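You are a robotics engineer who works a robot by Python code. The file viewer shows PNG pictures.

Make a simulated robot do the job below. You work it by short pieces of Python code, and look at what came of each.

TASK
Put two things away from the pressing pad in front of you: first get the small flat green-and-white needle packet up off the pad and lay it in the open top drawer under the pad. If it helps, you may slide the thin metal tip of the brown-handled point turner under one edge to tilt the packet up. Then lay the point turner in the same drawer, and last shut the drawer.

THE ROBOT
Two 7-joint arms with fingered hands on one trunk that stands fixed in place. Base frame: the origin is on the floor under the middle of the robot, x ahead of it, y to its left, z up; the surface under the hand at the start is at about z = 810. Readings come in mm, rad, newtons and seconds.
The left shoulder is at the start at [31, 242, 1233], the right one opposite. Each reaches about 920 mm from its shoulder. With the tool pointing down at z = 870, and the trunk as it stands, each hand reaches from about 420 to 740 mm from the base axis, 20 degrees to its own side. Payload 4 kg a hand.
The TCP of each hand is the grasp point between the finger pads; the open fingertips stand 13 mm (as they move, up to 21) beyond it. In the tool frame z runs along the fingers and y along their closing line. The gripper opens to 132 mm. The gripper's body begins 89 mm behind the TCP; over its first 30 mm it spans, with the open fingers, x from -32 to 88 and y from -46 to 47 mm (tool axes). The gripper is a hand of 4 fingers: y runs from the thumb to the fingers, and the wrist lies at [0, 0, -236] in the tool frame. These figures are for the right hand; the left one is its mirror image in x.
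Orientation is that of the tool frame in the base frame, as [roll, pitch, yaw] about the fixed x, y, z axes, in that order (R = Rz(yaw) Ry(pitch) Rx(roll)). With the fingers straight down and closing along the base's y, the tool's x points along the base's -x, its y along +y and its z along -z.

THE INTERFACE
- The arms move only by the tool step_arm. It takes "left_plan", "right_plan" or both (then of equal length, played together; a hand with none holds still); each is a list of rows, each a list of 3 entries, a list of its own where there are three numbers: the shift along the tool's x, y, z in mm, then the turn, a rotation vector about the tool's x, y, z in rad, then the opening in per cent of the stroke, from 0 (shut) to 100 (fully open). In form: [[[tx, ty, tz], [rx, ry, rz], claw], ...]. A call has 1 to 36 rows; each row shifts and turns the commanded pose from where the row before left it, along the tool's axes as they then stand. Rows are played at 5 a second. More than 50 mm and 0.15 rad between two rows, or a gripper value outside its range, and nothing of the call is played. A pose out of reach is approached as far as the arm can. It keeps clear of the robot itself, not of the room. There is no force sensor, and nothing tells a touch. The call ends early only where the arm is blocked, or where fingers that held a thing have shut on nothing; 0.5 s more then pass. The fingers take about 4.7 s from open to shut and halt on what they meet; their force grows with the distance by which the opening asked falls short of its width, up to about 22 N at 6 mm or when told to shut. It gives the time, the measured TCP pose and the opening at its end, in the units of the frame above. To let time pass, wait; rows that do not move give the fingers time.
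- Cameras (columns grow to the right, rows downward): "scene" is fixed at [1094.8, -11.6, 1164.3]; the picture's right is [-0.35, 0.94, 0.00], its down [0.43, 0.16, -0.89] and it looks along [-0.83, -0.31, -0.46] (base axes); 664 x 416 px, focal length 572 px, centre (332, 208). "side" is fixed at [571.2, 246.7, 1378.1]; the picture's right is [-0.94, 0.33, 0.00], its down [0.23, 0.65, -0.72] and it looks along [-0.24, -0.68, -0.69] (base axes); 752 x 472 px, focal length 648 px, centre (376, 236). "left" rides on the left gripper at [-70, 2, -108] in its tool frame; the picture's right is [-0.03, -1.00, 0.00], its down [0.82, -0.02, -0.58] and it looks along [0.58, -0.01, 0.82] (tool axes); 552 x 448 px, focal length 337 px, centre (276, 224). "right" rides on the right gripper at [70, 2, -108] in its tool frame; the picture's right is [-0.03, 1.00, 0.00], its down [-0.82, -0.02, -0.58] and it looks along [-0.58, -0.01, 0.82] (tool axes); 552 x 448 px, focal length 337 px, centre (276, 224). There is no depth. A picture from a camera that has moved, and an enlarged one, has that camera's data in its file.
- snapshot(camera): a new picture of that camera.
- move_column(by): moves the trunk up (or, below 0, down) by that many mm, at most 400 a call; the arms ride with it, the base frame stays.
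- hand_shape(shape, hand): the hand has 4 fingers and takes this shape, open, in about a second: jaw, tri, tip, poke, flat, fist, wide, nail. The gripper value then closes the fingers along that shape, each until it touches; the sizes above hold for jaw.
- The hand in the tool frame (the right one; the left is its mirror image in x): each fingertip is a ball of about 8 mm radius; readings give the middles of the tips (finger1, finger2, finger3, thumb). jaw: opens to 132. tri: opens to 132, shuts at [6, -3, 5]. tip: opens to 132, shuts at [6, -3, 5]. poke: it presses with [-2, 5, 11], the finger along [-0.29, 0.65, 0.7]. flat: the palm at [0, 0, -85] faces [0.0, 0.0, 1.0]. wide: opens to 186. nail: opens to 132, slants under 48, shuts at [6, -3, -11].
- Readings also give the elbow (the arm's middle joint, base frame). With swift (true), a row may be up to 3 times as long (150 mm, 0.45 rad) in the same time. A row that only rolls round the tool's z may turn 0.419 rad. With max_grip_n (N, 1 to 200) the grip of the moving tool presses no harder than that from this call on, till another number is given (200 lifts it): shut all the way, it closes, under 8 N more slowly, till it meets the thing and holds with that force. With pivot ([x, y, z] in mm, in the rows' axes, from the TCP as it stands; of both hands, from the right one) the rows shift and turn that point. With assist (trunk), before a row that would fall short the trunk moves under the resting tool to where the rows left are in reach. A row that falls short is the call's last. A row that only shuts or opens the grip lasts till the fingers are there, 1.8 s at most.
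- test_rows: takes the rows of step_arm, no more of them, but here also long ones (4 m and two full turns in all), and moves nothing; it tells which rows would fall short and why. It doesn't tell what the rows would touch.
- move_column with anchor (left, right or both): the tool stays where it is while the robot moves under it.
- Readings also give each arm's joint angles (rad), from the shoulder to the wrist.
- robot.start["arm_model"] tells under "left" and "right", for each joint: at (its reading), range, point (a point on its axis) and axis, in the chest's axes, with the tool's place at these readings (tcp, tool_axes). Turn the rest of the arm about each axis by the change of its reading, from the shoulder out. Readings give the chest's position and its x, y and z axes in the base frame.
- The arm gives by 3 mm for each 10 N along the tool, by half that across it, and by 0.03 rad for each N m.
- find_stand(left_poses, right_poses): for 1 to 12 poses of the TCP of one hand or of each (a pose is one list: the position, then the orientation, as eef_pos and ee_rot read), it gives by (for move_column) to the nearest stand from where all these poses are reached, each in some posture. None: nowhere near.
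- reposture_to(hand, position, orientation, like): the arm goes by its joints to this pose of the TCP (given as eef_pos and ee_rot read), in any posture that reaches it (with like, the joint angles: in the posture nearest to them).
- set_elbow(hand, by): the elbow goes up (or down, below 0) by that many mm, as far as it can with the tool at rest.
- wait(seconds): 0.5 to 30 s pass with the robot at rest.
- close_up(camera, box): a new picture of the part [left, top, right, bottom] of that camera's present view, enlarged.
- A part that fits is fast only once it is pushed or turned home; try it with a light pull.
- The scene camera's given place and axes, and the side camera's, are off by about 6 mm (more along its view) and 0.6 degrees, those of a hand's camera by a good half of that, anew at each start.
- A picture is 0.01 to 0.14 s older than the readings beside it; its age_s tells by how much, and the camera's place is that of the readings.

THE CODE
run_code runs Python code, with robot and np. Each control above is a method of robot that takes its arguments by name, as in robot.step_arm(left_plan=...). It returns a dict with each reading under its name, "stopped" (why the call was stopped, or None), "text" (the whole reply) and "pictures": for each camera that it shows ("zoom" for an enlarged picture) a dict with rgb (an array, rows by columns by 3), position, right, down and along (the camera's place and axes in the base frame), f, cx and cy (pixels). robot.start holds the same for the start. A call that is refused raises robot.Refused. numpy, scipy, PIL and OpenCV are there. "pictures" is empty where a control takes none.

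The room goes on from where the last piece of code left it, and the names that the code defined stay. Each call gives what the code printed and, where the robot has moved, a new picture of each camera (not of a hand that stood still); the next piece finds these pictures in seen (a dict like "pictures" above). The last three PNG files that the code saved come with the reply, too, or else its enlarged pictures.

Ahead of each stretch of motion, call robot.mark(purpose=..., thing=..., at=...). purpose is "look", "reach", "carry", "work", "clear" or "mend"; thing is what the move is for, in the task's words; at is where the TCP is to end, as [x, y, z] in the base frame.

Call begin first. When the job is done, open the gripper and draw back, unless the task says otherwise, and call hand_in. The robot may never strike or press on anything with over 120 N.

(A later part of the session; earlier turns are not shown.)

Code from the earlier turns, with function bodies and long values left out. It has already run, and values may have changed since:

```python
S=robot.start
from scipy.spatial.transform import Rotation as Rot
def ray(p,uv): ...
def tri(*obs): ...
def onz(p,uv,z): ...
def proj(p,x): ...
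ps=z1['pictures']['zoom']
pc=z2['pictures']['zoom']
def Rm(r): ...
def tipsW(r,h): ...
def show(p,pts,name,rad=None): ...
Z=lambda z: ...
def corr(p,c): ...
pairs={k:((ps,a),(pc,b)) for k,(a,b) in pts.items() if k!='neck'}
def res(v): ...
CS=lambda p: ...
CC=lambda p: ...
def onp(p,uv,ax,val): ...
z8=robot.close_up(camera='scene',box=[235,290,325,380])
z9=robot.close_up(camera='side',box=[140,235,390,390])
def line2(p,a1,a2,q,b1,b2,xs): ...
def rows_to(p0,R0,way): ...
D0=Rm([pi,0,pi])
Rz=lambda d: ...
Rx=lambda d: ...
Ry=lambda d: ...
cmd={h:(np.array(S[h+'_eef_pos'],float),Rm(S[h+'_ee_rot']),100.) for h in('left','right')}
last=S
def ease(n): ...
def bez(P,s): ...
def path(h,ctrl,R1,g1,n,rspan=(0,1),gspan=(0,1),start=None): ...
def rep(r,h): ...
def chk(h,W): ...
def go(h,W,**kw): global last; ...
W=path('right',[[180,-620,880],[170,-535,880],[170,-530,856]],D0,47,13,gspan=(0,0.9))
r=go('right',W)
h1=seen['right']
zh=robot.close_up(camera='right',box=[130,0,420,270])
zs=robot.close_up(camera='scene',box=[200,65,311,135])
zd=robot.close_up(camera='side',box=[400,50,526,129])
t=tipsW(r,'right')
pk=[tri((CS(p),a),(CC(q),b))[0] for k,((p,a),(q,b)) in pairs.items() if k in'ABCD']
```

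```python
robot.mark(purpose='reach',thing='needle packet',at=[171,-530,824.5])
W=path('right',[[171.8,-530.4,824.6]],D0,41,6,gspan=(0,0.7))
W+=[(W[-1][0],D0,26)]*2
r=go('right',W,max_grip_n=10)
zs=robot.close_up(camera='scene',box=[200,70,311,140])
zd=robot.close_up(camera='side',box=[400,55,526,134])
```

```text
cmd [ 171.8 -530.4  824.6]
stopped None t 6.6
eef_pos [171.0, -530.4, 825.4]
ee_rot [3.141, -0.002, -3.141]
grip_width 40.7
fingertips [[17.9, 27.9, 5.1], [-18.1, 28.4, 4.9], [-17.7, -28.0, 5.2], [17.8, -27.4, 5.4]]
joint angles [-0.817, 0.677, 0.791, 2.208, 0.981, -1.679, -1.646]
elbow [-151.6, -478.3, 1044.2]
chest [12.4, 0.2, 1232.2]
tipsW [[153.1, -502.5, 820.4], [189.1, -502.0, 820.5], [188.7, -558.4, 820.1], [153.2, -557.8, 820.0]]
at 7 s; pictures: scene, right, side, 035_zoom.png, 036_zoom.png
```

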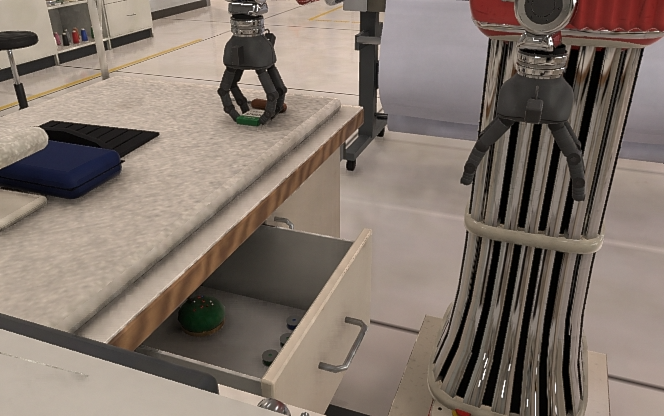

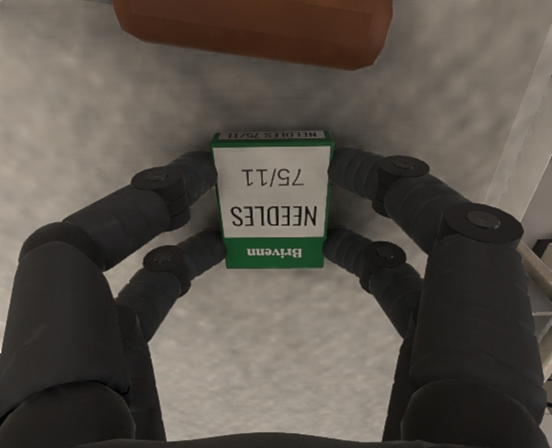

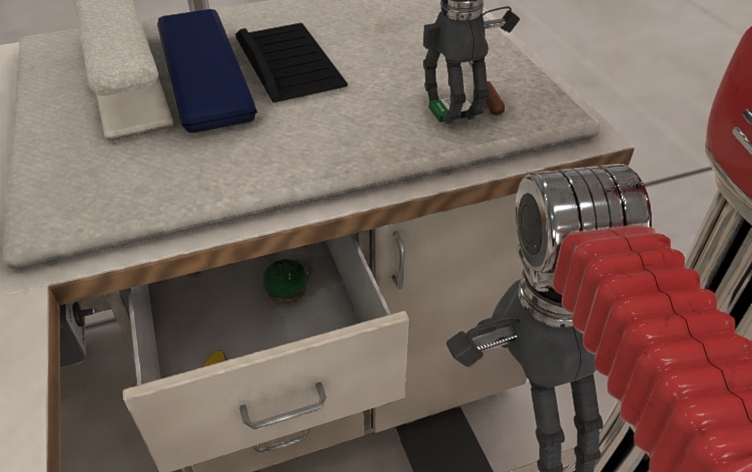

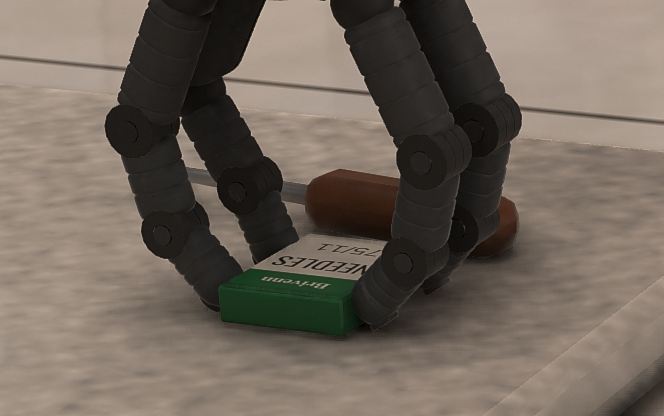

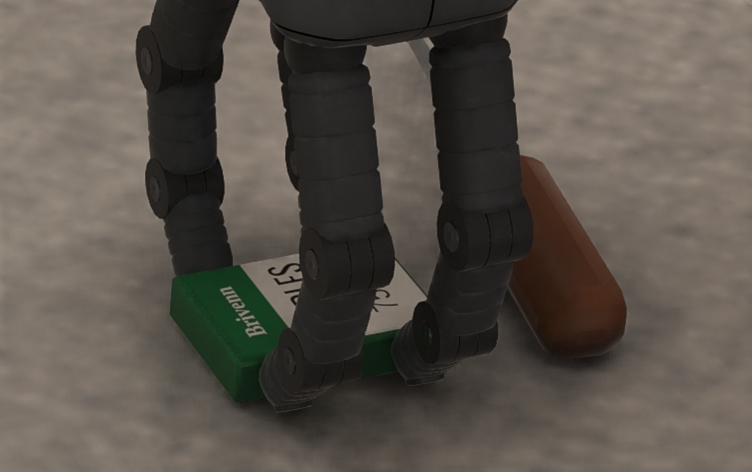

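```python
for uv in [(104,130),(448,161),(141,234),(426,264)]: print(uv,onp(CC(Z(zs)),uv,0,198))
for x in (560,575,590,605,620):
    W=[([171,-530,870],D0,26),([x,-320,840],D0,26),([x,-320,700],D0,26),([x,-320,620],D0,26),([x,-320,573],D0,26)]
    print(x);chk('right',W)
```

```text
(104, 130) [ 198.    -590.892  869.863]
(448, 161) [ 198.    -470.194  871.543]
(141, 234) [ 198.    -581.124  836.912]
(426, 264) [ 198.    -479.794  837.956]
560
rows 5 max step 443.08125665615785 max turn 0.0
every row is in reach
right fingertips at the last pose, as now bent (base frame): [[542.0, -292.0, 569.0], [578.0, -292.0, 569.0], [578.0, -348.0, 569.0], [542.0, -348.0, 569.0]]
575
rows 5 max step 456.30691425837506 max turn 0.0
right hand would fall short: row 5 (row 5: the arm is stretched; short by 13.0 mm and 0.0 rad; the last pose is in reach with the trunk moved by -100.0 mm; with assist the robot looks for a place from which the rows are in reach)
right fingertips at the last pose, as now bent (base frame): [[557.0, -292.0, 569.0], [593.0, -292.0, 569.0], [593.0, -348.0, 569.0], [557.0, -348.0, 569.0]]
590
rows 5 max step 469.6392232341758 max turn 0.0
right hand would fall short: row 5 (row 5: the arm is stretched; short by 34.0 mm and 0.0 rad; the last pose is in reach with the trunk moved by -100.0 mm; with assist the robot looks for a place from which the rows are in reach)
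right fingertips at the last pose, as now bent (base frame): [[572.0, -292.0, 569.0], [608.0, -292.0, 569.0], [608.0, -348.0, 569.0], [572.0, -348.0, 569.0]]
605
rows 5 max step 483.0693531988963 max turn 0.0
right hand would fall short: row 4, 5 (row 4: the arm is stretched; short by 8.0 mm and 0.0 rad; the last pose is in reach with the trunk moved by -150.0 mm; with assist the robot looks for a place from which the rows are in reach)
right fingertips at the last pose, as now bent (base frame): [[587.0, -292.0, 569.0], [623.0, -292.0, 569.0], [623.0, -348.0, 569.0], [587.0, -348.0, 569.0]]
620
rows 5 max step 496.5893675865403 max turn 0.0
right hand would fall short: row 4, 5 (row 4: the arm is stretched; short by 30.0 mm and 0.0 rad; the last pose is in reach with the trunk moved by -150.0 mm; with assist the robot looks for a place from which the rows are in reach)
right fingertips at the last pose, as now bent (base frame): [[602.0, -292.0, 569.0], [638.0, -292.0, 569.0], [638.0, -348.0, 569.0], [602.0, -348.0, 569.0]]
at 7 s; pictures: scene, side
```

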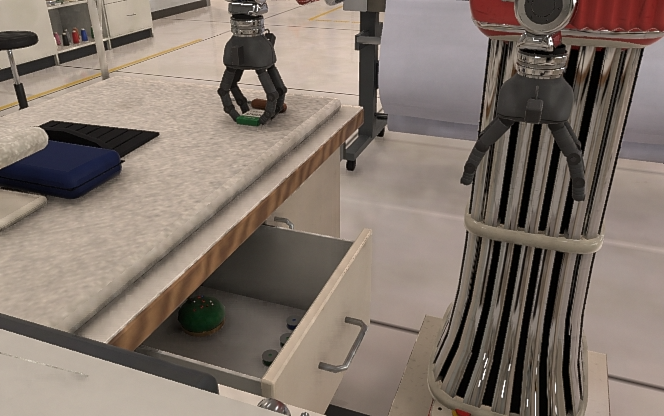

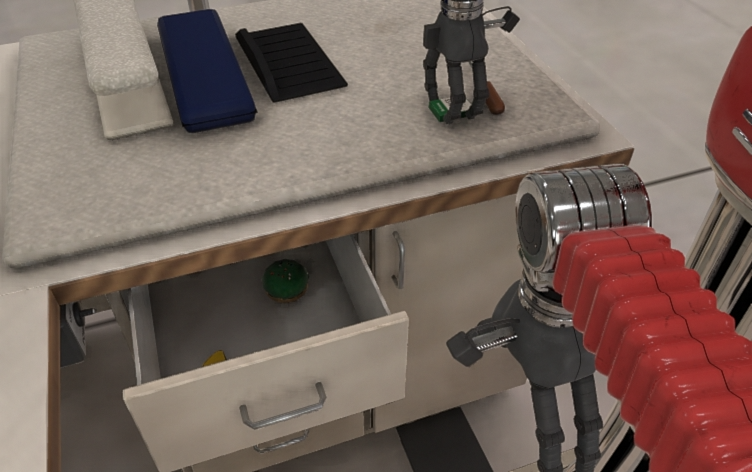

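```python
robot.mark(purpose='carry',thing='needle packet',at=[585,-321,825])
W=path('right',[[171.8,-530.4,900],[200,-520,890],[560,-325,890],[585,-321,825]],D0,26,22)
chk('right',W)
r=go('right',W)
h2=r['pictures'].get('right')
zh=robot.close_up(camera='right',box=[110,0,440,268])
show(Z(zh),[],'a.png')
```

```text
rows 22 max step 36.22755810551714 max turn 0.0
every row is in reach
right fingertips at the last pose, as now bent (base frame): [[567.0, -293.0, 821.0], [603.0, -293.0, 821.0], [603.0, -349.0, 821.0], [567.0, -349.0, 821.0]]
cmd [ 585. -321.  825.]
stopped None t 11.4
eef_pos [585.7, -321.3, 826.6]
ee_rot [3.141, -0.002, -3.141]
grip_width 40.7
fingertips [[17.9, 27.9, 5.1], [-18.1, 28.4, 4.9], [-17.7, -28.0, 5.2], [17.8, -27.4, 5.4]]
joint angles [0.867, 0.578, -0.714, 1.274, 0.876, -1.705, -1.194]
elbow [272.5, -420.2, 1043.6]
chest [12.9, 0.5, 1232.7]
tipsW [[567.8, -293.4, 821.6], [603.8, -292.9, 821.7], [603.4, -349.3, 821.3], [567.9, -348.7, 821.2]]
at 11 s; pictures: scene, right, side, a.png
```

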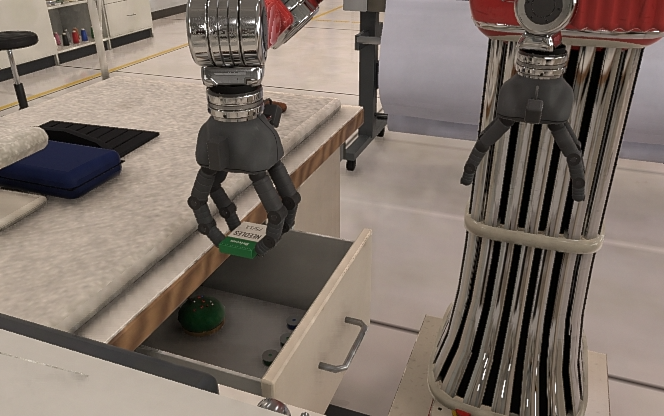

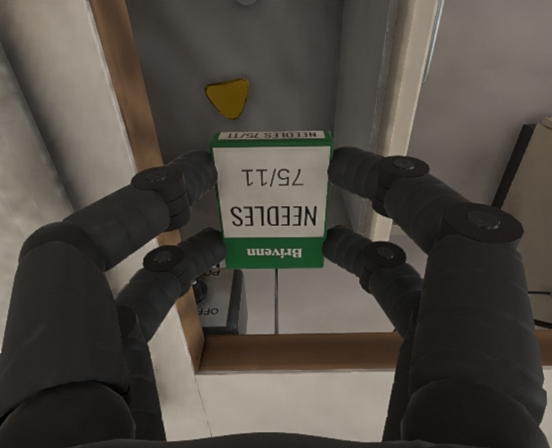

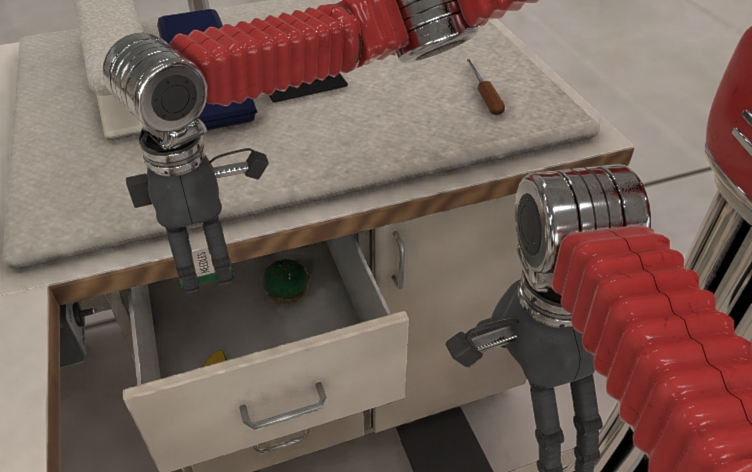

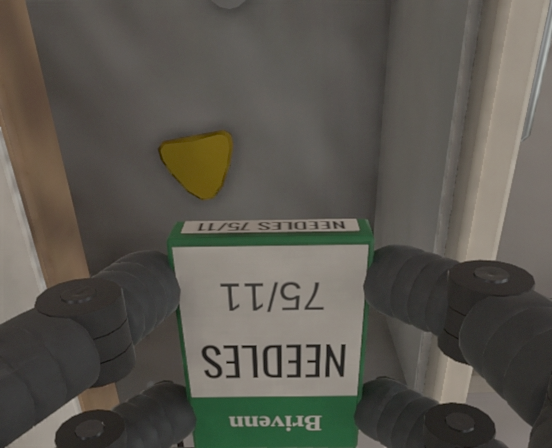

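```python
H=Z(zh)
print('chalk corner',tri((H,(160,150)),(CS(Z(z9)),(246,350))))
for uv in [(160,150),(231,132),(209,199)]: print('chalk',onz(H,uv,563))
print('bobbin edge',onz(H,(229,9),568))
for uv in [(389,0),(375,220)]: print('floor/front',onz(H,uv,558))
for uv in [(465,0),(480,0),(430,250),(440,250)]: print('inner wall top',onz(H,uv,711))
for uv in [(490,0),(452,250),(521,0),(485,250)]: print('front top',onz(H,uv,728))
for uv in [(32,0),(88,270)]: print('counter bottom',onz(H,uv,742))
for uv in [(0,125),(45,285)]: print('counter top',onz(H,uv,780))
zs=robot.close_up(camera='scene',box=[130,0,400,270])
zd=robot.close_up(camera='side',box=[60,20,380,300])
t=tipsW(r,'right')
show(CC(Z(zs)),t,'b.png',8);show(CS(Z(zd)),t,'c.png',8)
```

```text
chalk corner (array([ 599.105, -394.776,  562.345]), [2.6, 2.6])
chalk [ 601.448 -395.597  563.   ]
chalk [ 591.958 -350.165  563.   ]
chalk [ 633.085 -367.727  563.   ]
bobbin edge [ 527.988 -346.246  568.   ]
floor/front [ 526.396 -257.7    558.   ]
floor/front [ 651.925 -256.189  558.   ]
inner wall top [ 522.271 -257.681  711.   ]
inner wall top [ 522.396 -252.733  711.   ]
inner wall top [ 609.616 -257.854  711.   ]
inner wall top [ 609.722 -253.664  711.   ]
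front top [ 521.887 -254.755  728.   ]
front top [ 602.601 -254.017  728.   ]
front top [ 522.125 -245.308  728.   ]
front top [ 602.923 -241.243  728.   ]
counter bottom [ 518.119 -389.248  742.   ]
counter bottom [ 601.098 -391.512  742.   ]
counter top [ 543.636 -390.919  780.   ]
counter top [ 588.55  -391.244  780.   ]
at 11 s; pictures: b.png, c.png
```

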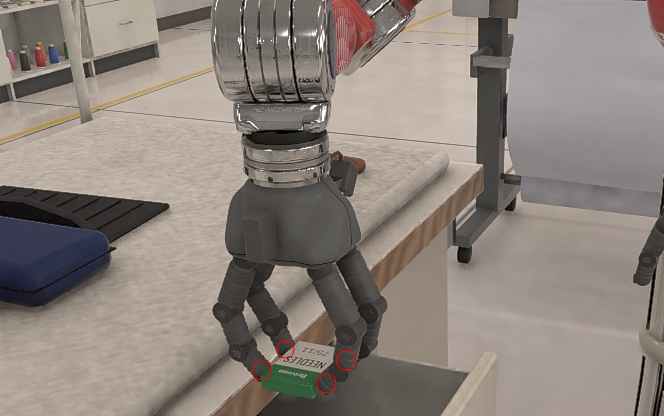

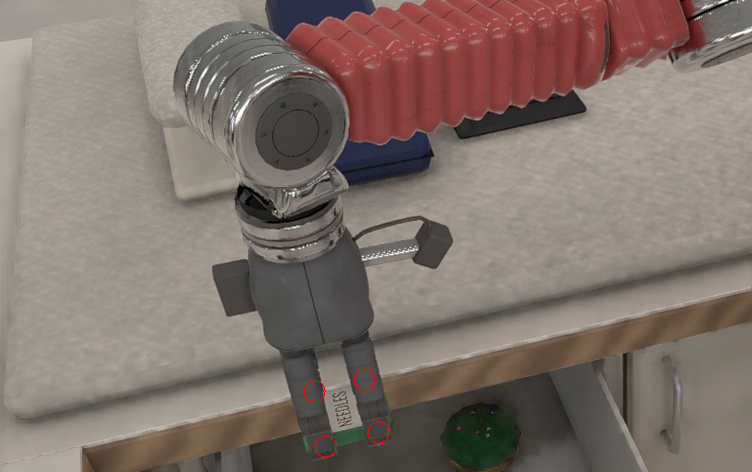

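```python
robot.mark(purpose='carry',thing='needle packet',at=[561,-323,612])
W=path('right',[[570,-319,760],[561,-320,690],[561,-323,612]],Ry(-1)@D0,26,14)
print((Ry(-1)@D0)[:,2])
chk('right',W+[([562,-323,571],Ry(-1)@D0,26)])
r=go('right',W)
zh=robot.close_up(camera='right',box=[110,0,440,268])
zs=robot.close_up(camera='scene',box=[130,200,400,400])
zd=robot.close_up(camera='side',box=[110,200,400,400])
show(Z(zh),[],'a.png');show(Z(zs),[],'b.png');show(Z(zd),[],'c.png')
```

```text
[ 0.017  0.    -1.   ]
rows 15 max step 41.012193308819754 max turn 0.001594262613749895
every row is in reach
right fingertips at the last pose, as now bent (base frame): [[544.0, -295.0, 567.0], [580.0, -295.0, 567.0], [580.0, -351.0, 567.0], [544.0, -351.0, 567.0]]
cmd [ 561. -323.  612.]
stopped None t 14.5
eef_pos [561.0, -322.2, 613.3]
ee_rot [3.139, 0.016, -3.14]
grip_width 40.7
fingertips [[17.9, 27.9, 5.1], [-18.1, 28.4, 4.9], [-17.7, -28.0, 5.2], [17.8, -27.4, 5.4]]
joint angles [0.726, 0.391, -0.777, 0.763, 0.771, -1.196, -1.386]
elbow [261.2, -356.4, 986.7]
chest [12.7, 0.5, 1232.7]
tipsW [[543.1, -294.3, 608.0], [579.1, -293.8, 608.8], [578.8, -350.2, 608.3], [543.3, -349.6, 607.5]]
at 15 s; pictures: scene, right, side, a.png, b.png, c.png
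```

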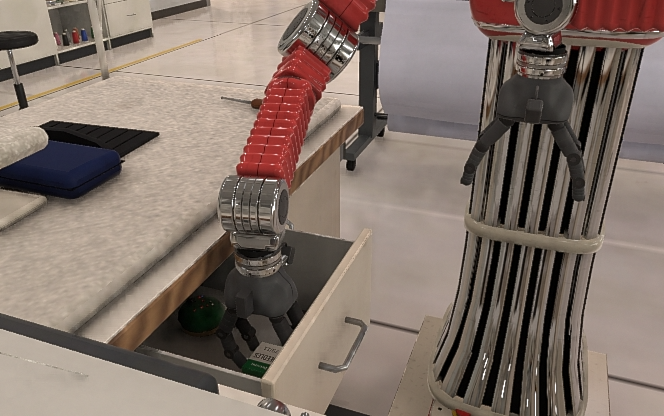

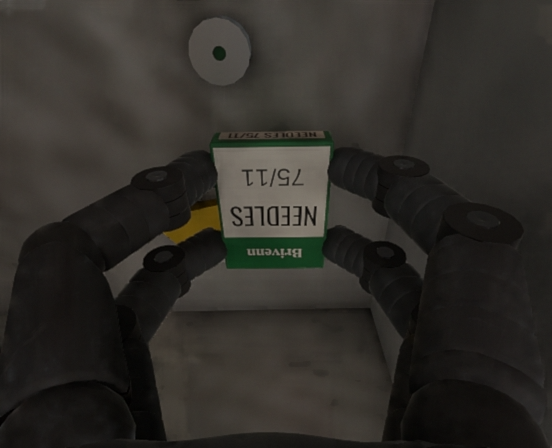

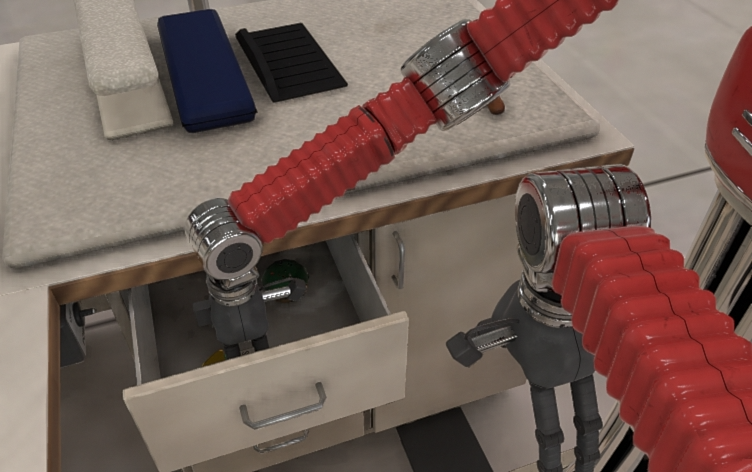

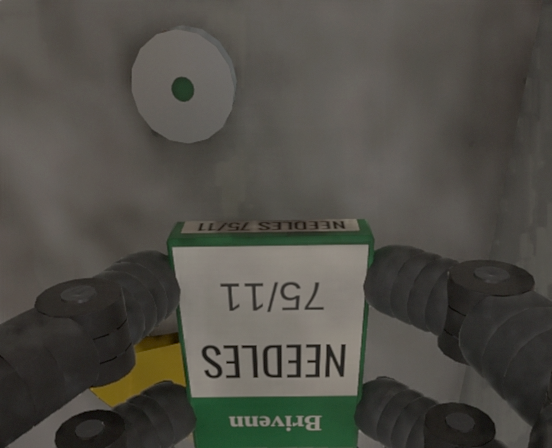

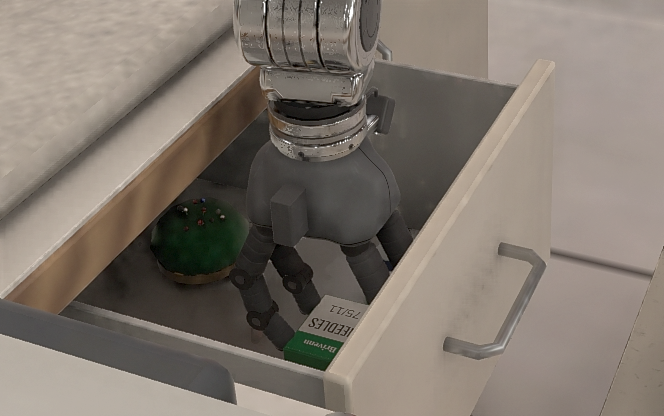

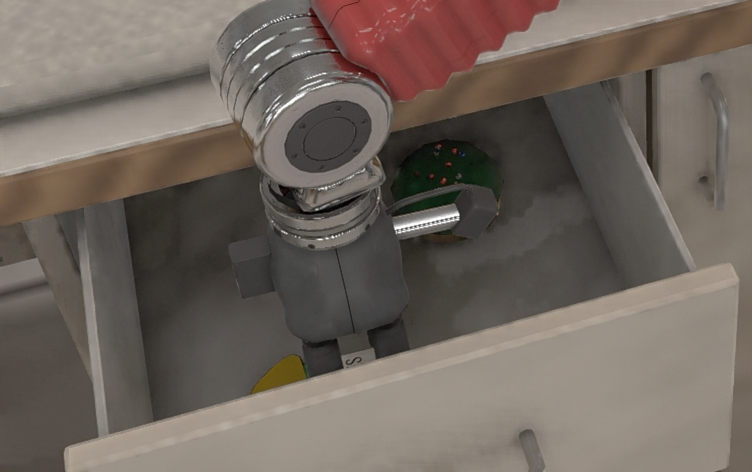

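```python
H3=Z(zh);h3=seen['right']
b,e=tri((H3,(182,89)),(CC(Z(z8)),(287,301)));print('bobbin top',b,e)
for uv in [(132,88),(235,88),(186,143),(180,28)]: print(onz(H3,uv,b[2]))
print('bobbin top near rim',onz(CC(Z(z8)),(283,330),b[2]));q=onz(CC(Z(z8)),(283,330),b[2]);print('bottom',onp(CC(Z(z8)),(283,353),0,q[0]))
for uv in [(436,0),(410,150),(371,308),(175,310)]: print('floor edge',onz(h3,uv,558))
print('chalk',onz(H3,(178,343),563),onz(H3,(135,350),563))
print('drawer corner',onz(CC(Z(zs)),(555,62),727.3))
```

```text
bobbin top [ 513.324 -343.998  569.112] [1.4, 1.4]
[ 513.281 -357.264  569.112]
[ 513.918 -332.551  569.112]
[ 526.16  -345.835  569.112]
[ 501.302 -344.18   569.112]
bobbin top near rim [ 525.927 -337.675  569.112]
bottom [ 525.927 -338.338  559.068]
floor edge [ 498.679 -258.08   558.   ]
floor edge [ 562.587 -255.102  558.   ]
floor edge [ 684.579 -257.818  558.   ]
floor edge [ 682.706 -399.86   558.   ]
chalk [ 590.112 -357.037  563.   ] [ 592.481 -371.658  563.   ]
drawer corner [ 358.159 -232.631  727.3  ]
at 15 s; pictures: none, as the robot has not moved
```

```python
robot.mark(purpose='carry',thing='needle packet',at=[559.5,-323,573])
R1=Ry(-1)@D0
W=path('right',[[559.5,-323.5,572.3]],R1,26,7)
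r=go('right',W)
robot.mark(purpose='clear',thing='needle packet',at=[559.5,-323,573])
if not r['stopped'] and r['right_eef_pos'][2]<577:
    r=go('right',[(cmd['right'][0],R1,38.5)])
zh=robot.close_up(camera='right',box=[110,40,440,308]);show(Z(zh),[],'a.png')
```

```text
cmd [ 559.5 -323.5  572.3]
stopped None t 16.3
eef_pos [560.5, -324.3, 573.0]
ee_rot [3.139, 0.018, -3.14]
grip_width 40.9
fingertips [[17.9, 27.9, 5.1], [-18.1, 28.4, 4.9], [-18.3, -26.5, 5.2], [18.4, -27.1, 4.2]]
joint angles [0.785, 0.271, -0.77, 0.442, 0.784, -1.037, -1.522]
elbow [282.5, -318.0, 991.1]
chest [12.8, 0.5, 1232.7]
tipsW [[542.6, -296.4, 567.7], [578.6, -295.9, 568.5], [578.9, -350.8, 568.1], [542.2, -351.4, 568.4]]
cmd [ 559.5 -323.5  572.3]
stopped None t 17.6
eef_pos [560.5, -324.4, 573.0]
ee_rot [3.139, 0.018, -3.14]
grip_width 50.6
fingertips [[18.4, 32.7, 4.8], [-17.4, 32.7, 5.3], [-17.5, -32.8, 4.8], [17.2, -31.4, 5.2]]
joint angles [0.784, 0.272, -0.77, 0.443, 0.782, -1.037, -1.52]
elbow [281.6, -316.5, 993.1]
chest [12.8, 0.5, 1232.7]
tipsW [[542.1, -291.7, 568.0], [577.9, -291.7, 568.1], [578.1, -357.2, 568.4], [543.4, -355.8, 567.4]]
at 18 s; pictures: scene, right, side, a.png
```

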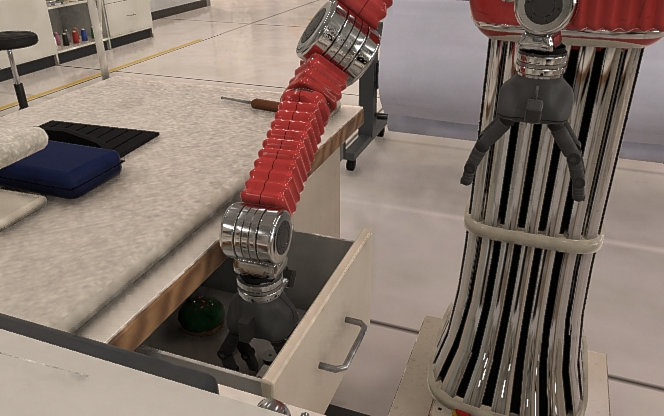

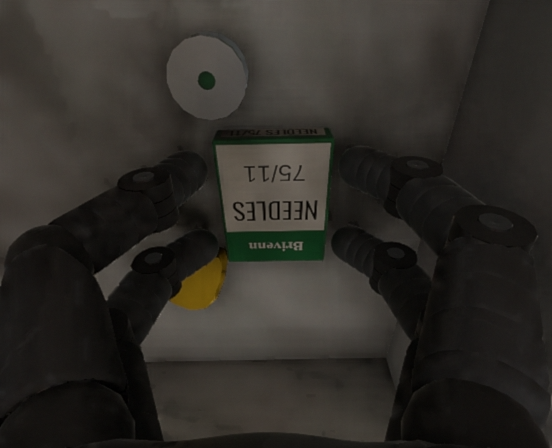

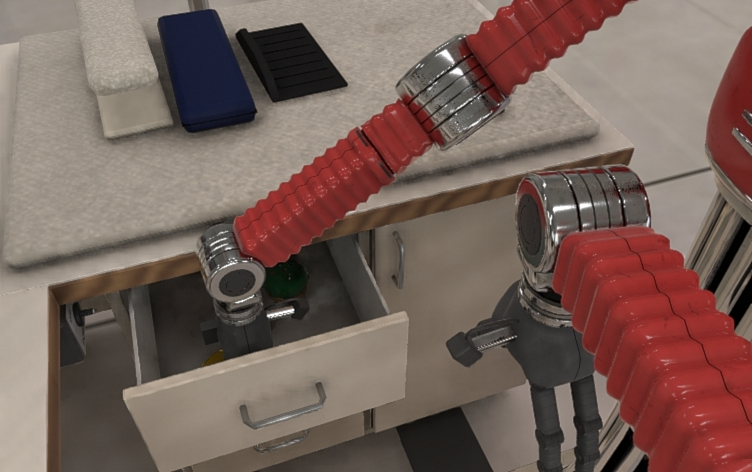

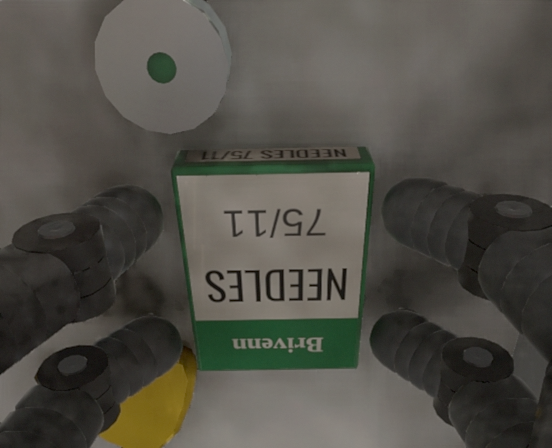

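```python
H4=Z(zh)
for z in (567,569,571): 
    c=[onz(H4,uv,z) for uv in [(199,370),(171,170),(376,165),(359,368)]];print(z,np.round(c,1).tolist())
def via(h,P,n,R1,g1,rspan=(0,1),gspan=(0,1),start=None):
    # P: list of bezier control lists, joined; one speed profile over all
    p0,R0,g0=start or cmd[h];X=[np.array(p0,float)]
    for c in P:
        a=X[-1];X+=[bez([a]+list(c),s) for s in np.linspace(0,1,200)[1:]]
    X=np.array(X);L=np.r_[0,np.cumsum(np.linalg.norm(np.diff(X,axis=0),axis=1))]
    t=(np.arange(n)+0.5)/n;v=np.minimum(1,np.minimum(t,1-t)/0.25);v=np.sin(v*np.pi/2);e=np.cumsum(v)/v.sum()
    rv=Rot.from_matrix(R0.T@R1).as_rotvec();W=[]
    for s in e:
        p=np.array([np.interp(s*L[-1],L,X[:,k]) for k in range(3)])
        a=np.clip((s-rspan[0])/(rspan[1]-rspan[0]),0,1);b=np.clip((s-gspan[0])/(gspan[1]-gspan[0]),0,1)
        W.append((p,R0@Rot.from_rotvec(rv*a).as_matrix(),g0+(g1-g0)*b))
    return W
RT=Rz(-99)@D0
W=via('right',[[[559,-323.5,620],[552,-323,690],[535,-320,770]],[[510,-316,890],[420,-370,880],[150,-520,895],[101,-542.5,858]]],34,RT,32,rspan=(0.33,1.0),gspan=(0.03,0.09))
for w in W: print(w[0].round(0),round(w[2],1),Rot.from_matrix(w[1]@D0.T).as_rotvec(degrees=True).round(0))
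chk('right',W)
```

```text
567 [[590.1, -345.9, 567.0], [533.7, -345.6, 567.0], [533.8, -302.8, 567.0], [590.6, -303.0, 567.0]]
569 [[588.2, -345.5, 569.0], [532.9, -345.2, 569.0], [533.0, -303.2, 569.0], [588.8, -303.3, 569.0]]
571 [[586.4, -345.0, 571.0], [532.0, -344.8, 571.0], [532.1, -303.5, 571.0], [587.0, -303.7, 571.0]]
[ 559. -323.  575.] 38.5 [ 0. -1.  0.]
[ 559. -323.  582.] 38.5 [ 0. -1.  0.]
[ 559. -323.  594.] 38.5 [ 0. -1.  0.]
[ 558. -323.  610.] 36.2 [ 0. -1.  0.]
[ 556. -323.  629.] 33.4 [ 0. -1.  0.]
[ 554. -323.  652.] 32.0 [ 0. -1.  0.]
[ 551. -323.  677.] 32.0 [ 0. -1.  0.]
[ 547. -322.  702.] 32.0 [ 0. -1.  0.]
[ 543. -321.  729.] 32.0 [ 0. -1.  0.]
[ 538. -321.  755.] 32.0 [ 0. -1.  0.]
[ 532. -320.  781.] 32.0 [ 0. -1.  0.]
[ 523. -321.  805.] 32.0 [ 0. -1.  0.]
[ 509. -326.  827.] 32.0 [ 0. -1. -4.]
[ 490. -334.  844.] 32.0 [-0. -1. -9.]
[ 469. -345.  856.] 32.0 [ -0.  -1. -15.]
[ 446. -356.  864.] 32.0 [  0.  -1. -20.]
[ 424. -368.  870.] 32.0 [ -0.  -1. -25.]
[ 400. -381.  874.] 32.0 [  0.  -1. -30.]
[ 377. -394.  877.] 32.0 [  0.  -1. -36.]
[ 354. -406.  879.] 32.0 [ -0.  -1. -41.]
[ 331. -419.  880.] 32.0 [  0.  -1. -46.]
[ 307. -432.  881.] 32.0 [  0.  -1. -52.]
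[ 284. -445.  881.] 32.0 [ -0.  -0. -57.]
[ 261. -457.  881.] 32.0 [  0.  -0. -62.]
[ 237. -470.  881.] 32.0 [  0.  -0. -68.]
[ 214. -483.  880.] 32.0 [  0.  -0. -73.]
[ 191. -495.  878.] 32.0 [  0.  -0. -78.]
[ 169. -507.  876.] 32.0 [ -0.  -0. -83.]
[ 150. -518.  873.] 32.0 [  0.  -0. -88.]
[ 133. -527.  870.] 32.0 [ -0.  -0. -91.]
[ 119. -534.  866.] 32.0 [ -0.  -0. -95.]
[ 109. -539.  863.] 32.0 [ -0.  -0. -97.]
[ 103. -542.  859.] 32.0 [  0.  -0. -99.]
[ 101. -542.  858.] 32.0 [  0.   0. -99.]
rows 34 max step 26.575869720458783 max turn 0.09264390100543808
every row is in reach
right fingertips at the last pose, as now bent (base frame): [[136.0, -530.0, 854.0], [130.0, -565.0, 854.0], [65.0, -555.0, 854.0], [72.0, -519.0, 854.0]]
at 18 s; pictures: scene, side
```

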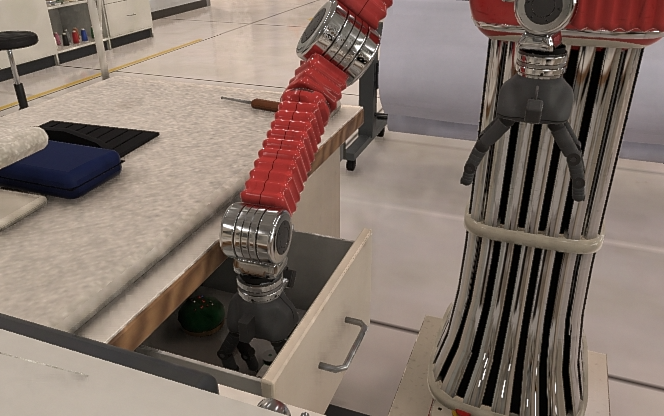

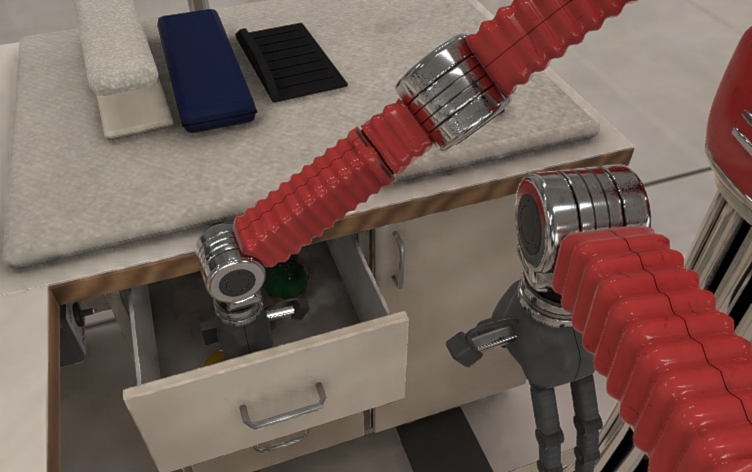

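```python
robot.mark(purpose='reach',thing='point turner',at=[101,-542.5,858])
r=go('right',W)
zh=robot.close_up(camera='right',box=[110,40,440,400])
zs=robot.close_up(camera='scene',box=[200,65,311,135])
zd=robot.close_up(camera='side',box=[425,45,551,124])
t=tipsW(r,'right')
show(Z(zh),list(t),'a.png',8);show(CC(Z(zs)),t,'b.png',8);show(CS(Z(zd)),t,'c.png',8)
```

```text
cmd [ 101.  -542.5  858. ]
stopped None t 25.0
eef_pos [100.3, -542.9, 859.8]
ee_rot [3.14, 0.001, 1.411]
grip_width 41.0
fingertips [[18.1, 28.8, 5.6], [-17.7, 29.4, 5.7], [-18.5, -28.5, 5.9], [18.4, -29.1, 5.5]]
joint angles [0.173, 2.197, -1.4, 2.299, 1.272, -0.278, 0.571]
elbow [11.7, -548.9, 1414.4]
chest [10.8, -0.4, 1229.9]
tipsW [[131.6, -529.6, 854.2], [126.5, -565.1, 854.2], [69.2, -556.6, 853.9], [74.5, -520.1, 854.2]]
at 25 s; pictures: scene, right, side, a.png, b.png, c.png
```

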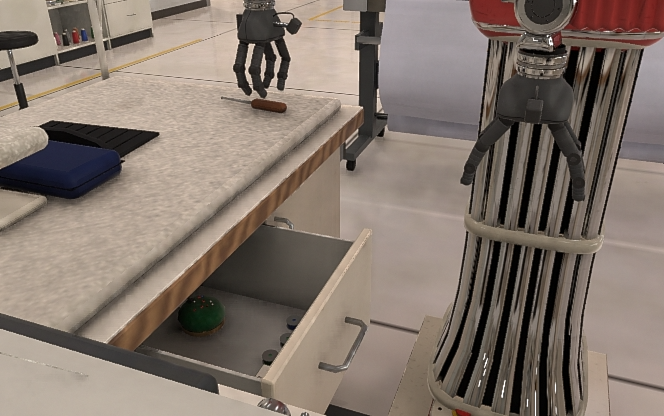

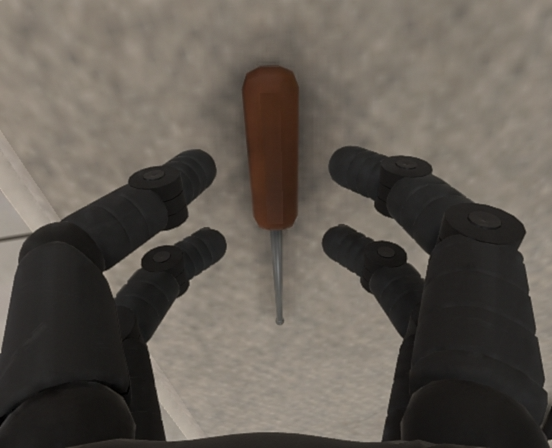

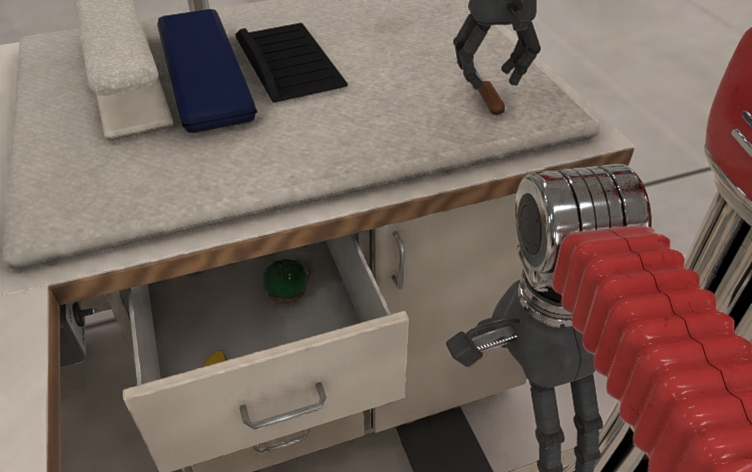

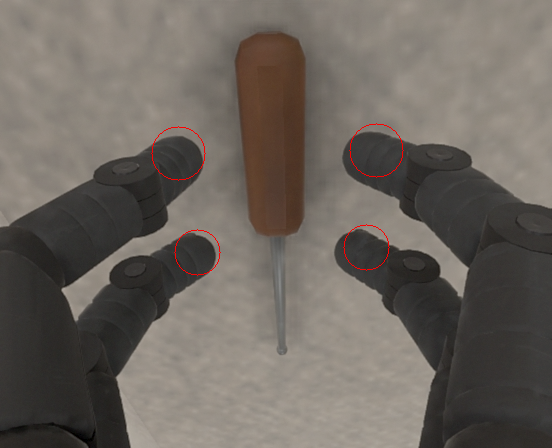

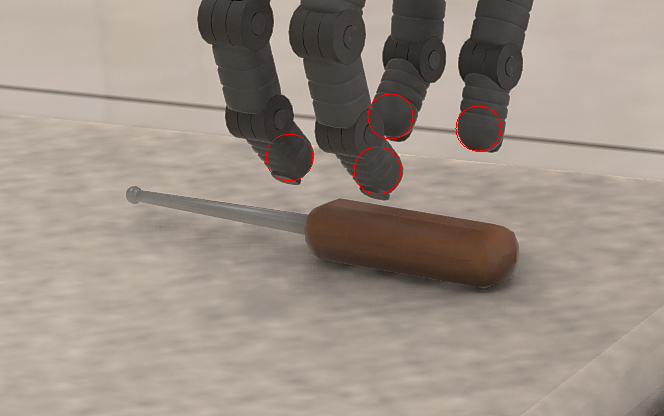

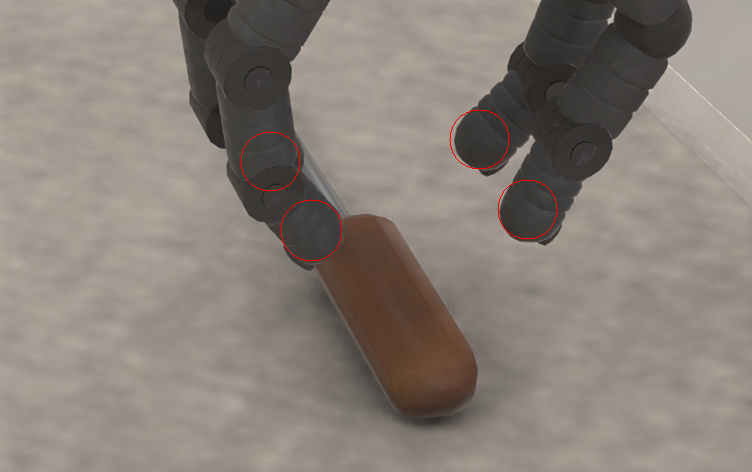

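```python
H5=Z(zh);p0=np.array(r['right_eef_pos']);R0=Rm(r['right_ee_rot'])
for n,uv in [('L butt',(236,70)),('R butt',(306,70)),('L neck',(248,210)),('R neck',(304,210)),('butt',(271,32)),('neck',(277,230)),('tip',(282,350))]:
    q=onz(H5,uv,821.5);print(n,q,R0.T@(q-p0))
print(tri((H5,(282,350)),(CC(pc),(121,146)),(CS(ps),(369,79))))
for uv in [(420,212),(410,277)]: print(onp(CC(Z(zs)),uv,0,102))
```

```text
L butt [  92.372 -508.175  821.5  ] [ 33.059 -13.413  38.246]
R butt [ 115.428 -512.481  821.5  ] [32.476 10.034 38.284]
L neck [  83.946 -563.282  821.5  ] [-22.686 -12.964  38.302]
R neck [ 106.618 -567.552  821.5  ] [-23.294  10.099  38.339]
butt [ 106.133 -498.832  821.5  ] [44.473 -1.315 38.254]
neck [  93.833 -575.443  821.5  ] [-33.119  -1.267  38.331]
tip [  82.052 -653.42   821.5  ] [-111.977   -0.491   38.411]
(array([  82.015, -655.114,  819.934]), [0.3, 0.3, 0.4])
[ 102.    -530.056  831.69 ]
[ 102.    -535.388  808.312]
at 25 s; pictures: none, as the robot has not moved
```

```python
robot.mark(purpose='reach',thing='point turner',at=[101,-541.5,825])
W=path('right',[[101,-541.3,824.0]],RT,26,6,gspan=(0,0.7))
W+=[(W[-1][0],RT,10)]*2
r=go('right',W,max_grip_n=12)
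zs=robot.close_up(camera='scene',box=[200,65,311,135])
zd=robot.close_up(camera='side',box=[425,45,551,124])
```

```text
cmd [ 101.  -541.3  824. ]
stopped None t 27.8
eef_pos [101.4, -540.9, 824.9]
ee_rot [3.14, 0.001, 1.413]
grip_width 21.4
fingertips [[17.4, 16.7, 3.9], [-18.3, 17.1, 5.1], [-17.5, -18.1, 5.2], [18.1, -17.5, 5.5]]
joint angles [0.257, 2.08, -1.466, 2.25, 1.103, -0.34, 0.702]
elbow [4.5, -566.5, 1373.4]
chest [11.0, -0.4, 1229.9]
tipsW [[120.6, -526.3, 821.0], [115.4, -561.7, 819.8], [80.8, -555.3, 819.7], [87.0, -520.3, 819.4]]
at 28 s; pictures: scene, right, side, 068_zoom.png, 069_zoom.png
```

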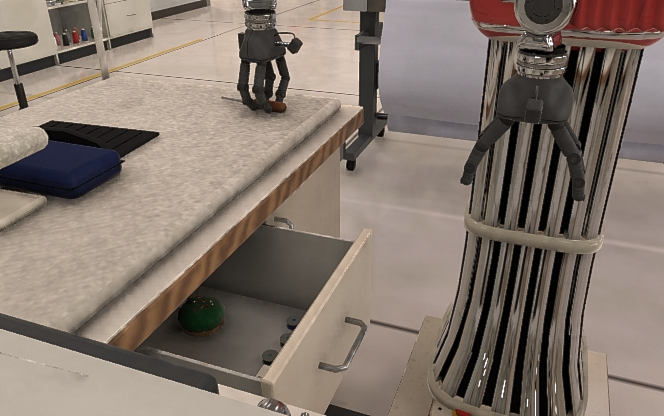

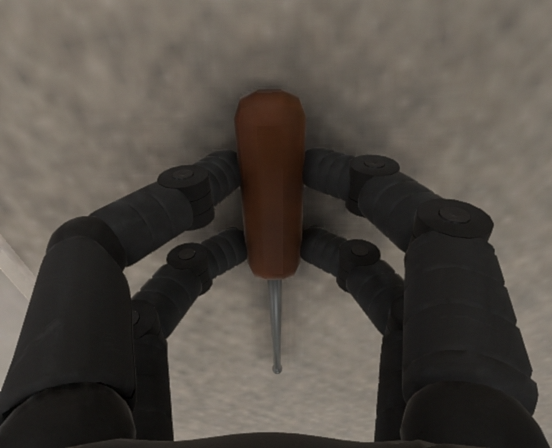

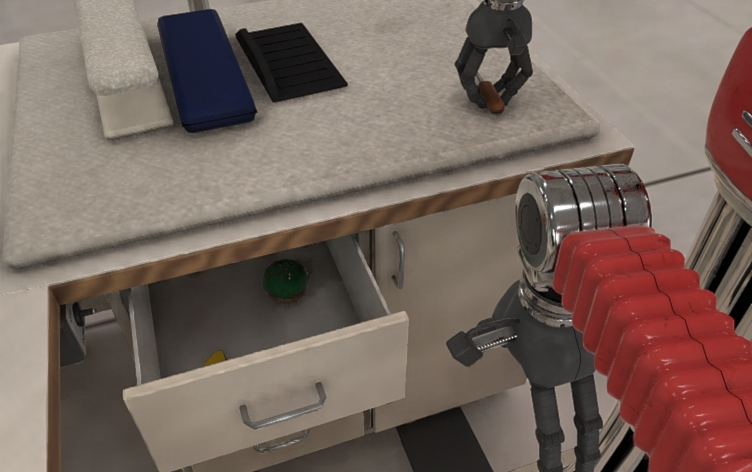

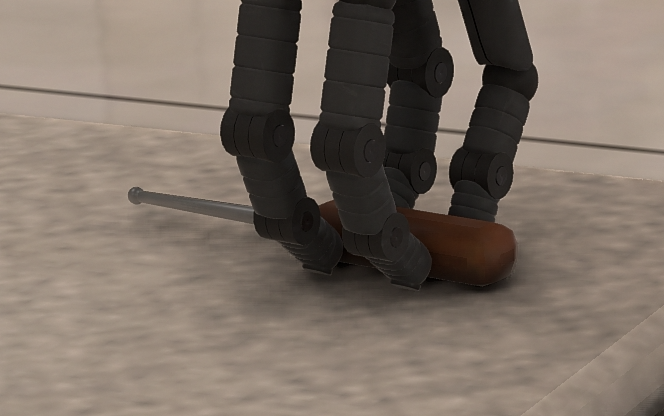

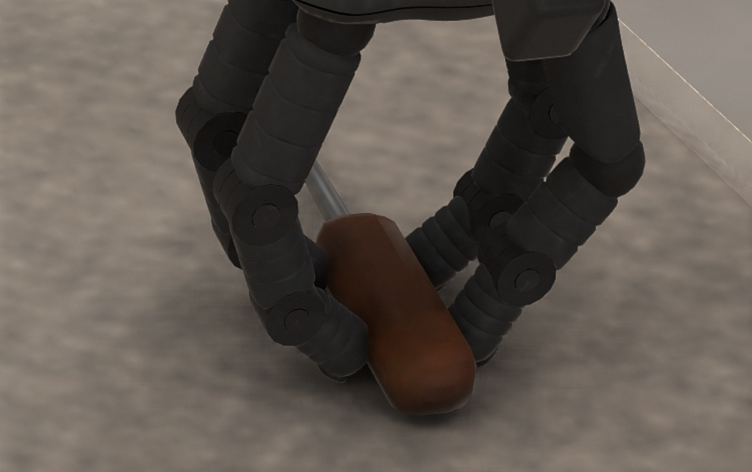

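```python
robot.mark(purpose='carry',thing='point turner',at=[538,-322,815])
W=path('right',[[101,-541.3,905],[140,-530,890],[520,-322,905],[538,-322,815]],D0,10,26,rspan=(0.18,0.85))
for w in W[::2]: print(w[0].round(0),Rot.from_matrix(w[1]@D0.T).as_rotvec(degrees=True).round(0),(w[0]+w[1]@[-114,0,5]).round(0))
chk('right',W)
r=go('right',W)
zs=robot.close_up(camera='scene',box=[150,150,340,290])
```

```text
[ 101. -541.  826.] [ -0.  -0. -99.] [  83. -654.  821.]
[ 102. -541.  842.] [ -0.  -0. -99.] [  84. -653.  837.]
[ 116. -535.  867.] [ -0.  -0. -98.] [ 100. -648.  862.]
[ 152. -517.  882.] [  0.   0. -90.] [ 152. -631.  877.]
[ 200. -493.  888.] [ -0.  -0. -80.] [ 221. -605.  883.]
[ 255. -465.  889.] [ -0.  -0. -67.] [ 300. -570.  884.]
[ 312. -435.  886.] [ -0.  -0. -52.] [ 382. -525.  881.]
[ 370. -405.  881.] [ -0.  -0. -38.] [ 460. -475.  876.]
[ 424. -377.  873.] [ -0.  -0. -24.] [ 528. -424.  868.]
[ 471. -353.  862.] [ -0.  -0. -13.] [ 582. -378.  857.]
[ 508. -335.  848.] [-0. -0. -4.] [ 621. -342.  843.]
[ 530. -325.  830.] [-0. -0.  0.] [ 644. -325.  825.]
[ 538. -322.  817.] [-0. -0.  0.] [ 652. -322.  812.]
rows 26 max step 32.78903109203076 max turn 0.12737678630541932
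every row is in reach
right fingertips at the last pose, as now bent (base frame): [[520.0, -305.0, 812.0], [556.0, -305.0, 811.0], [556.0, -340.0, 811.0], [520.0, -339.0, 811.0]]
cmd [ 538. -322.  815.]
stopped None t 34.2
eef_pos [539.4, -322.7, 815.7]
ee_rot [3.137, 0.003, -3.141]
grip_width 21.4
fingertips [[17.4, 16.7, 3.9], [-18.3, 17.1, 5.1], [-17.5, -18.1, 5.2], [18.1, -17.5, 5.5]]
joint angles [0.874, 0.766, -0.939, 1.487, 1.061, -1.585, -1.025]
elbow [244.7, -469.1, 1063.2]
chest [11.9, -1.0, 1231.9]
tipsW [[522.0, -306.0, 811.8], [557.7, -305.6, 810.7], [556.9, -340.8, 810.5], [521.3, -340.2, 810.1]]
at 34 s; pictures: scene, right, side, 073_zoom.png
```

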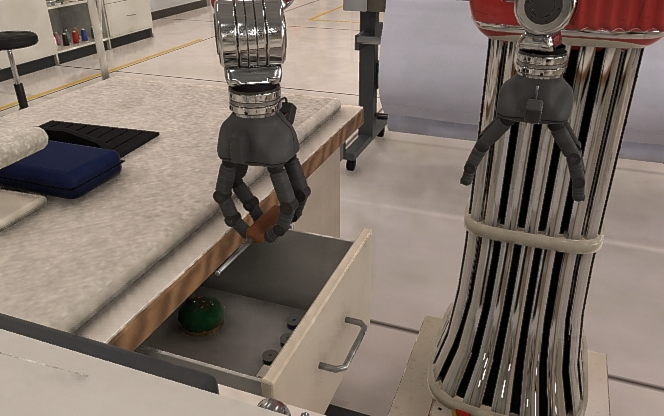

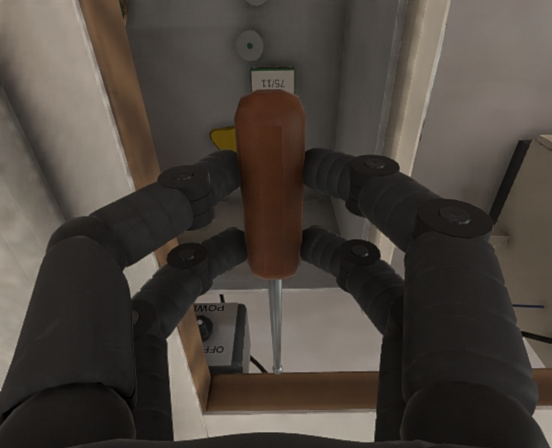

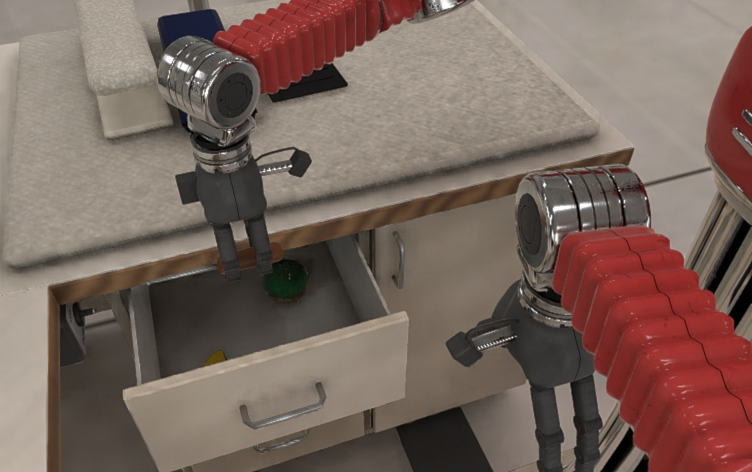

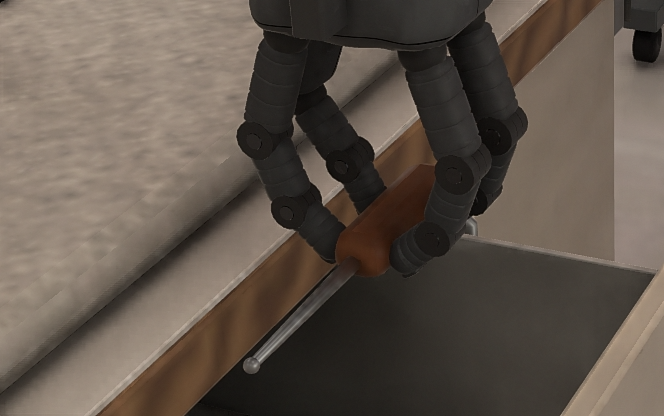

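```python
prof=np.array([(14,24),(-12,45),(-36,54),(-45,56),(-55,54),(-89,47),(-120,47),(-150,32),(-180,34),(-199,47),(-273,49)])
zz_=np.linspace(14,-273,200);ww=np.interp(-zz_,-prof[:,0],prof[:,1])
def dbox(P,y0,y1,z0,z1):
    dy=np.maximum(np.maximum(y0-P[:,1],P[:,1]-y1),0);dz=np.maximum(np.maximum(z0-P[:,2],P[:,2]-z1),0);return np.hypot(dy,dz).min()
def clear(p,R):
    P=np.vstack([np.c_[0*ww,ww,zz_],np.c_[0*ww,-ww,zz_]])@R.T+p
    return round(dbox(P,-900,-390,742,780),1),round(min(dbox(P,-256,-230,550,711),dbox(P,-250,-230,550,728)),1)
RL=Rx(-17)@D0;print(RL[:,2])
W=path('right',[[540,-320,730],[545,-360,650],[547,-386,603]],RL,10,14,rspan=(0.15,1.0))
W2=path('right',[[547,-394,590],[547,-397,576]],RL,10,6,start=W[-1])
for w in W+W2: print(w[0].round(0),Rot.from_matrix(w[1]@D0.T).as_rotvec(degrees=True).round(0),clear(w[0],w[1]))
chk('right',W+W2)
```

```text
[ 0.    -0.292 -0.956]
[ 538. -322.  812.] [-0. -0.  0.] (np.float64(45.7), np.float64(85.0))
[ 538. -322.  804.] [-0. -0.  0.] (np.float64(40.5), np.float64(78.3))
[ 539. -323.  791.] [-1.  0.  0.] (np.float64(32.1), np.float64(68.6))
[ 539. -324.  773.] [-2.  0.  0.] (np.float64(22.1), np.float64(58.1))
[ 540. -328.  752.] [-3.  0.  0.] (np.float64(13.3), np.float64(46.1))
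[ 541. -333.  729.] [-5.  0.  0.] (np.float64(5.1), np.float64(37.3))
[ 542. -340.  705.] [-7.  0.  0.] (np.float64(0.0), np.float64(32.6))
[ 543. -348.  682.] [-8.  0.  0.] (np.float64(0.0), np.float64(31.3))
[ 544. -358.  660.] [-10.   0.   0.] (np.float64(0.0), np.float64(38.4))
[ 545. -366.  640.] [-12.   0.   0.] (np.float64(0.0), np.float64(46.1))
[ 546. -374.  625.] [-14.   0.   0.] (np.float64(0.0), np.float64(47.8))
[ 547. -381.  613.] [-15.   0.   0.] (np.float64(0.0), np.float64(48.6))
[ 547. -385.  605.] [-16.   0.   0.] (np.float64(1.0), np.float64(50.2))
[ 547. -386.  603.] [-17.   0.   0.] (np.float64(3.0), np.float64(50.0))
[ 547. -387.  601.] [-17.   0.   0.] (np.float64(3.5), np.float64(51.0))
[ 547. -390.  597.] [-17.   0.   0.] (np.float64(4.8), np.float64(53.6))
[ 547. -393.  590.] [-17.   0.   0.] (np.float64(7.1), np.float64(55.4))
[ 547. -395.  583.] [-17.   0.   0.] (np.float64(9.3), np.float64(52.7))
[ 547. -397.  578.] [-17.   0.   0.] (np.float64(7.1), np.float64(51.0))
[ 547. -397.  576.] [-17.   0.   0.] (np.float64(6.4), np.float64(50.4))
rows 20 max step 24.94778211807114 max turn 0.03185474300525328
every row is in reach
right fingertips at the last pose, as now bent (base frame): [[529.0, -382.0, 568.0], [565.0, -382.0, 567.0], [565.0, -416.0, 577.0], [529.0, -415.0, 577.0]]
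at 34 s; pictures: scene, side
```

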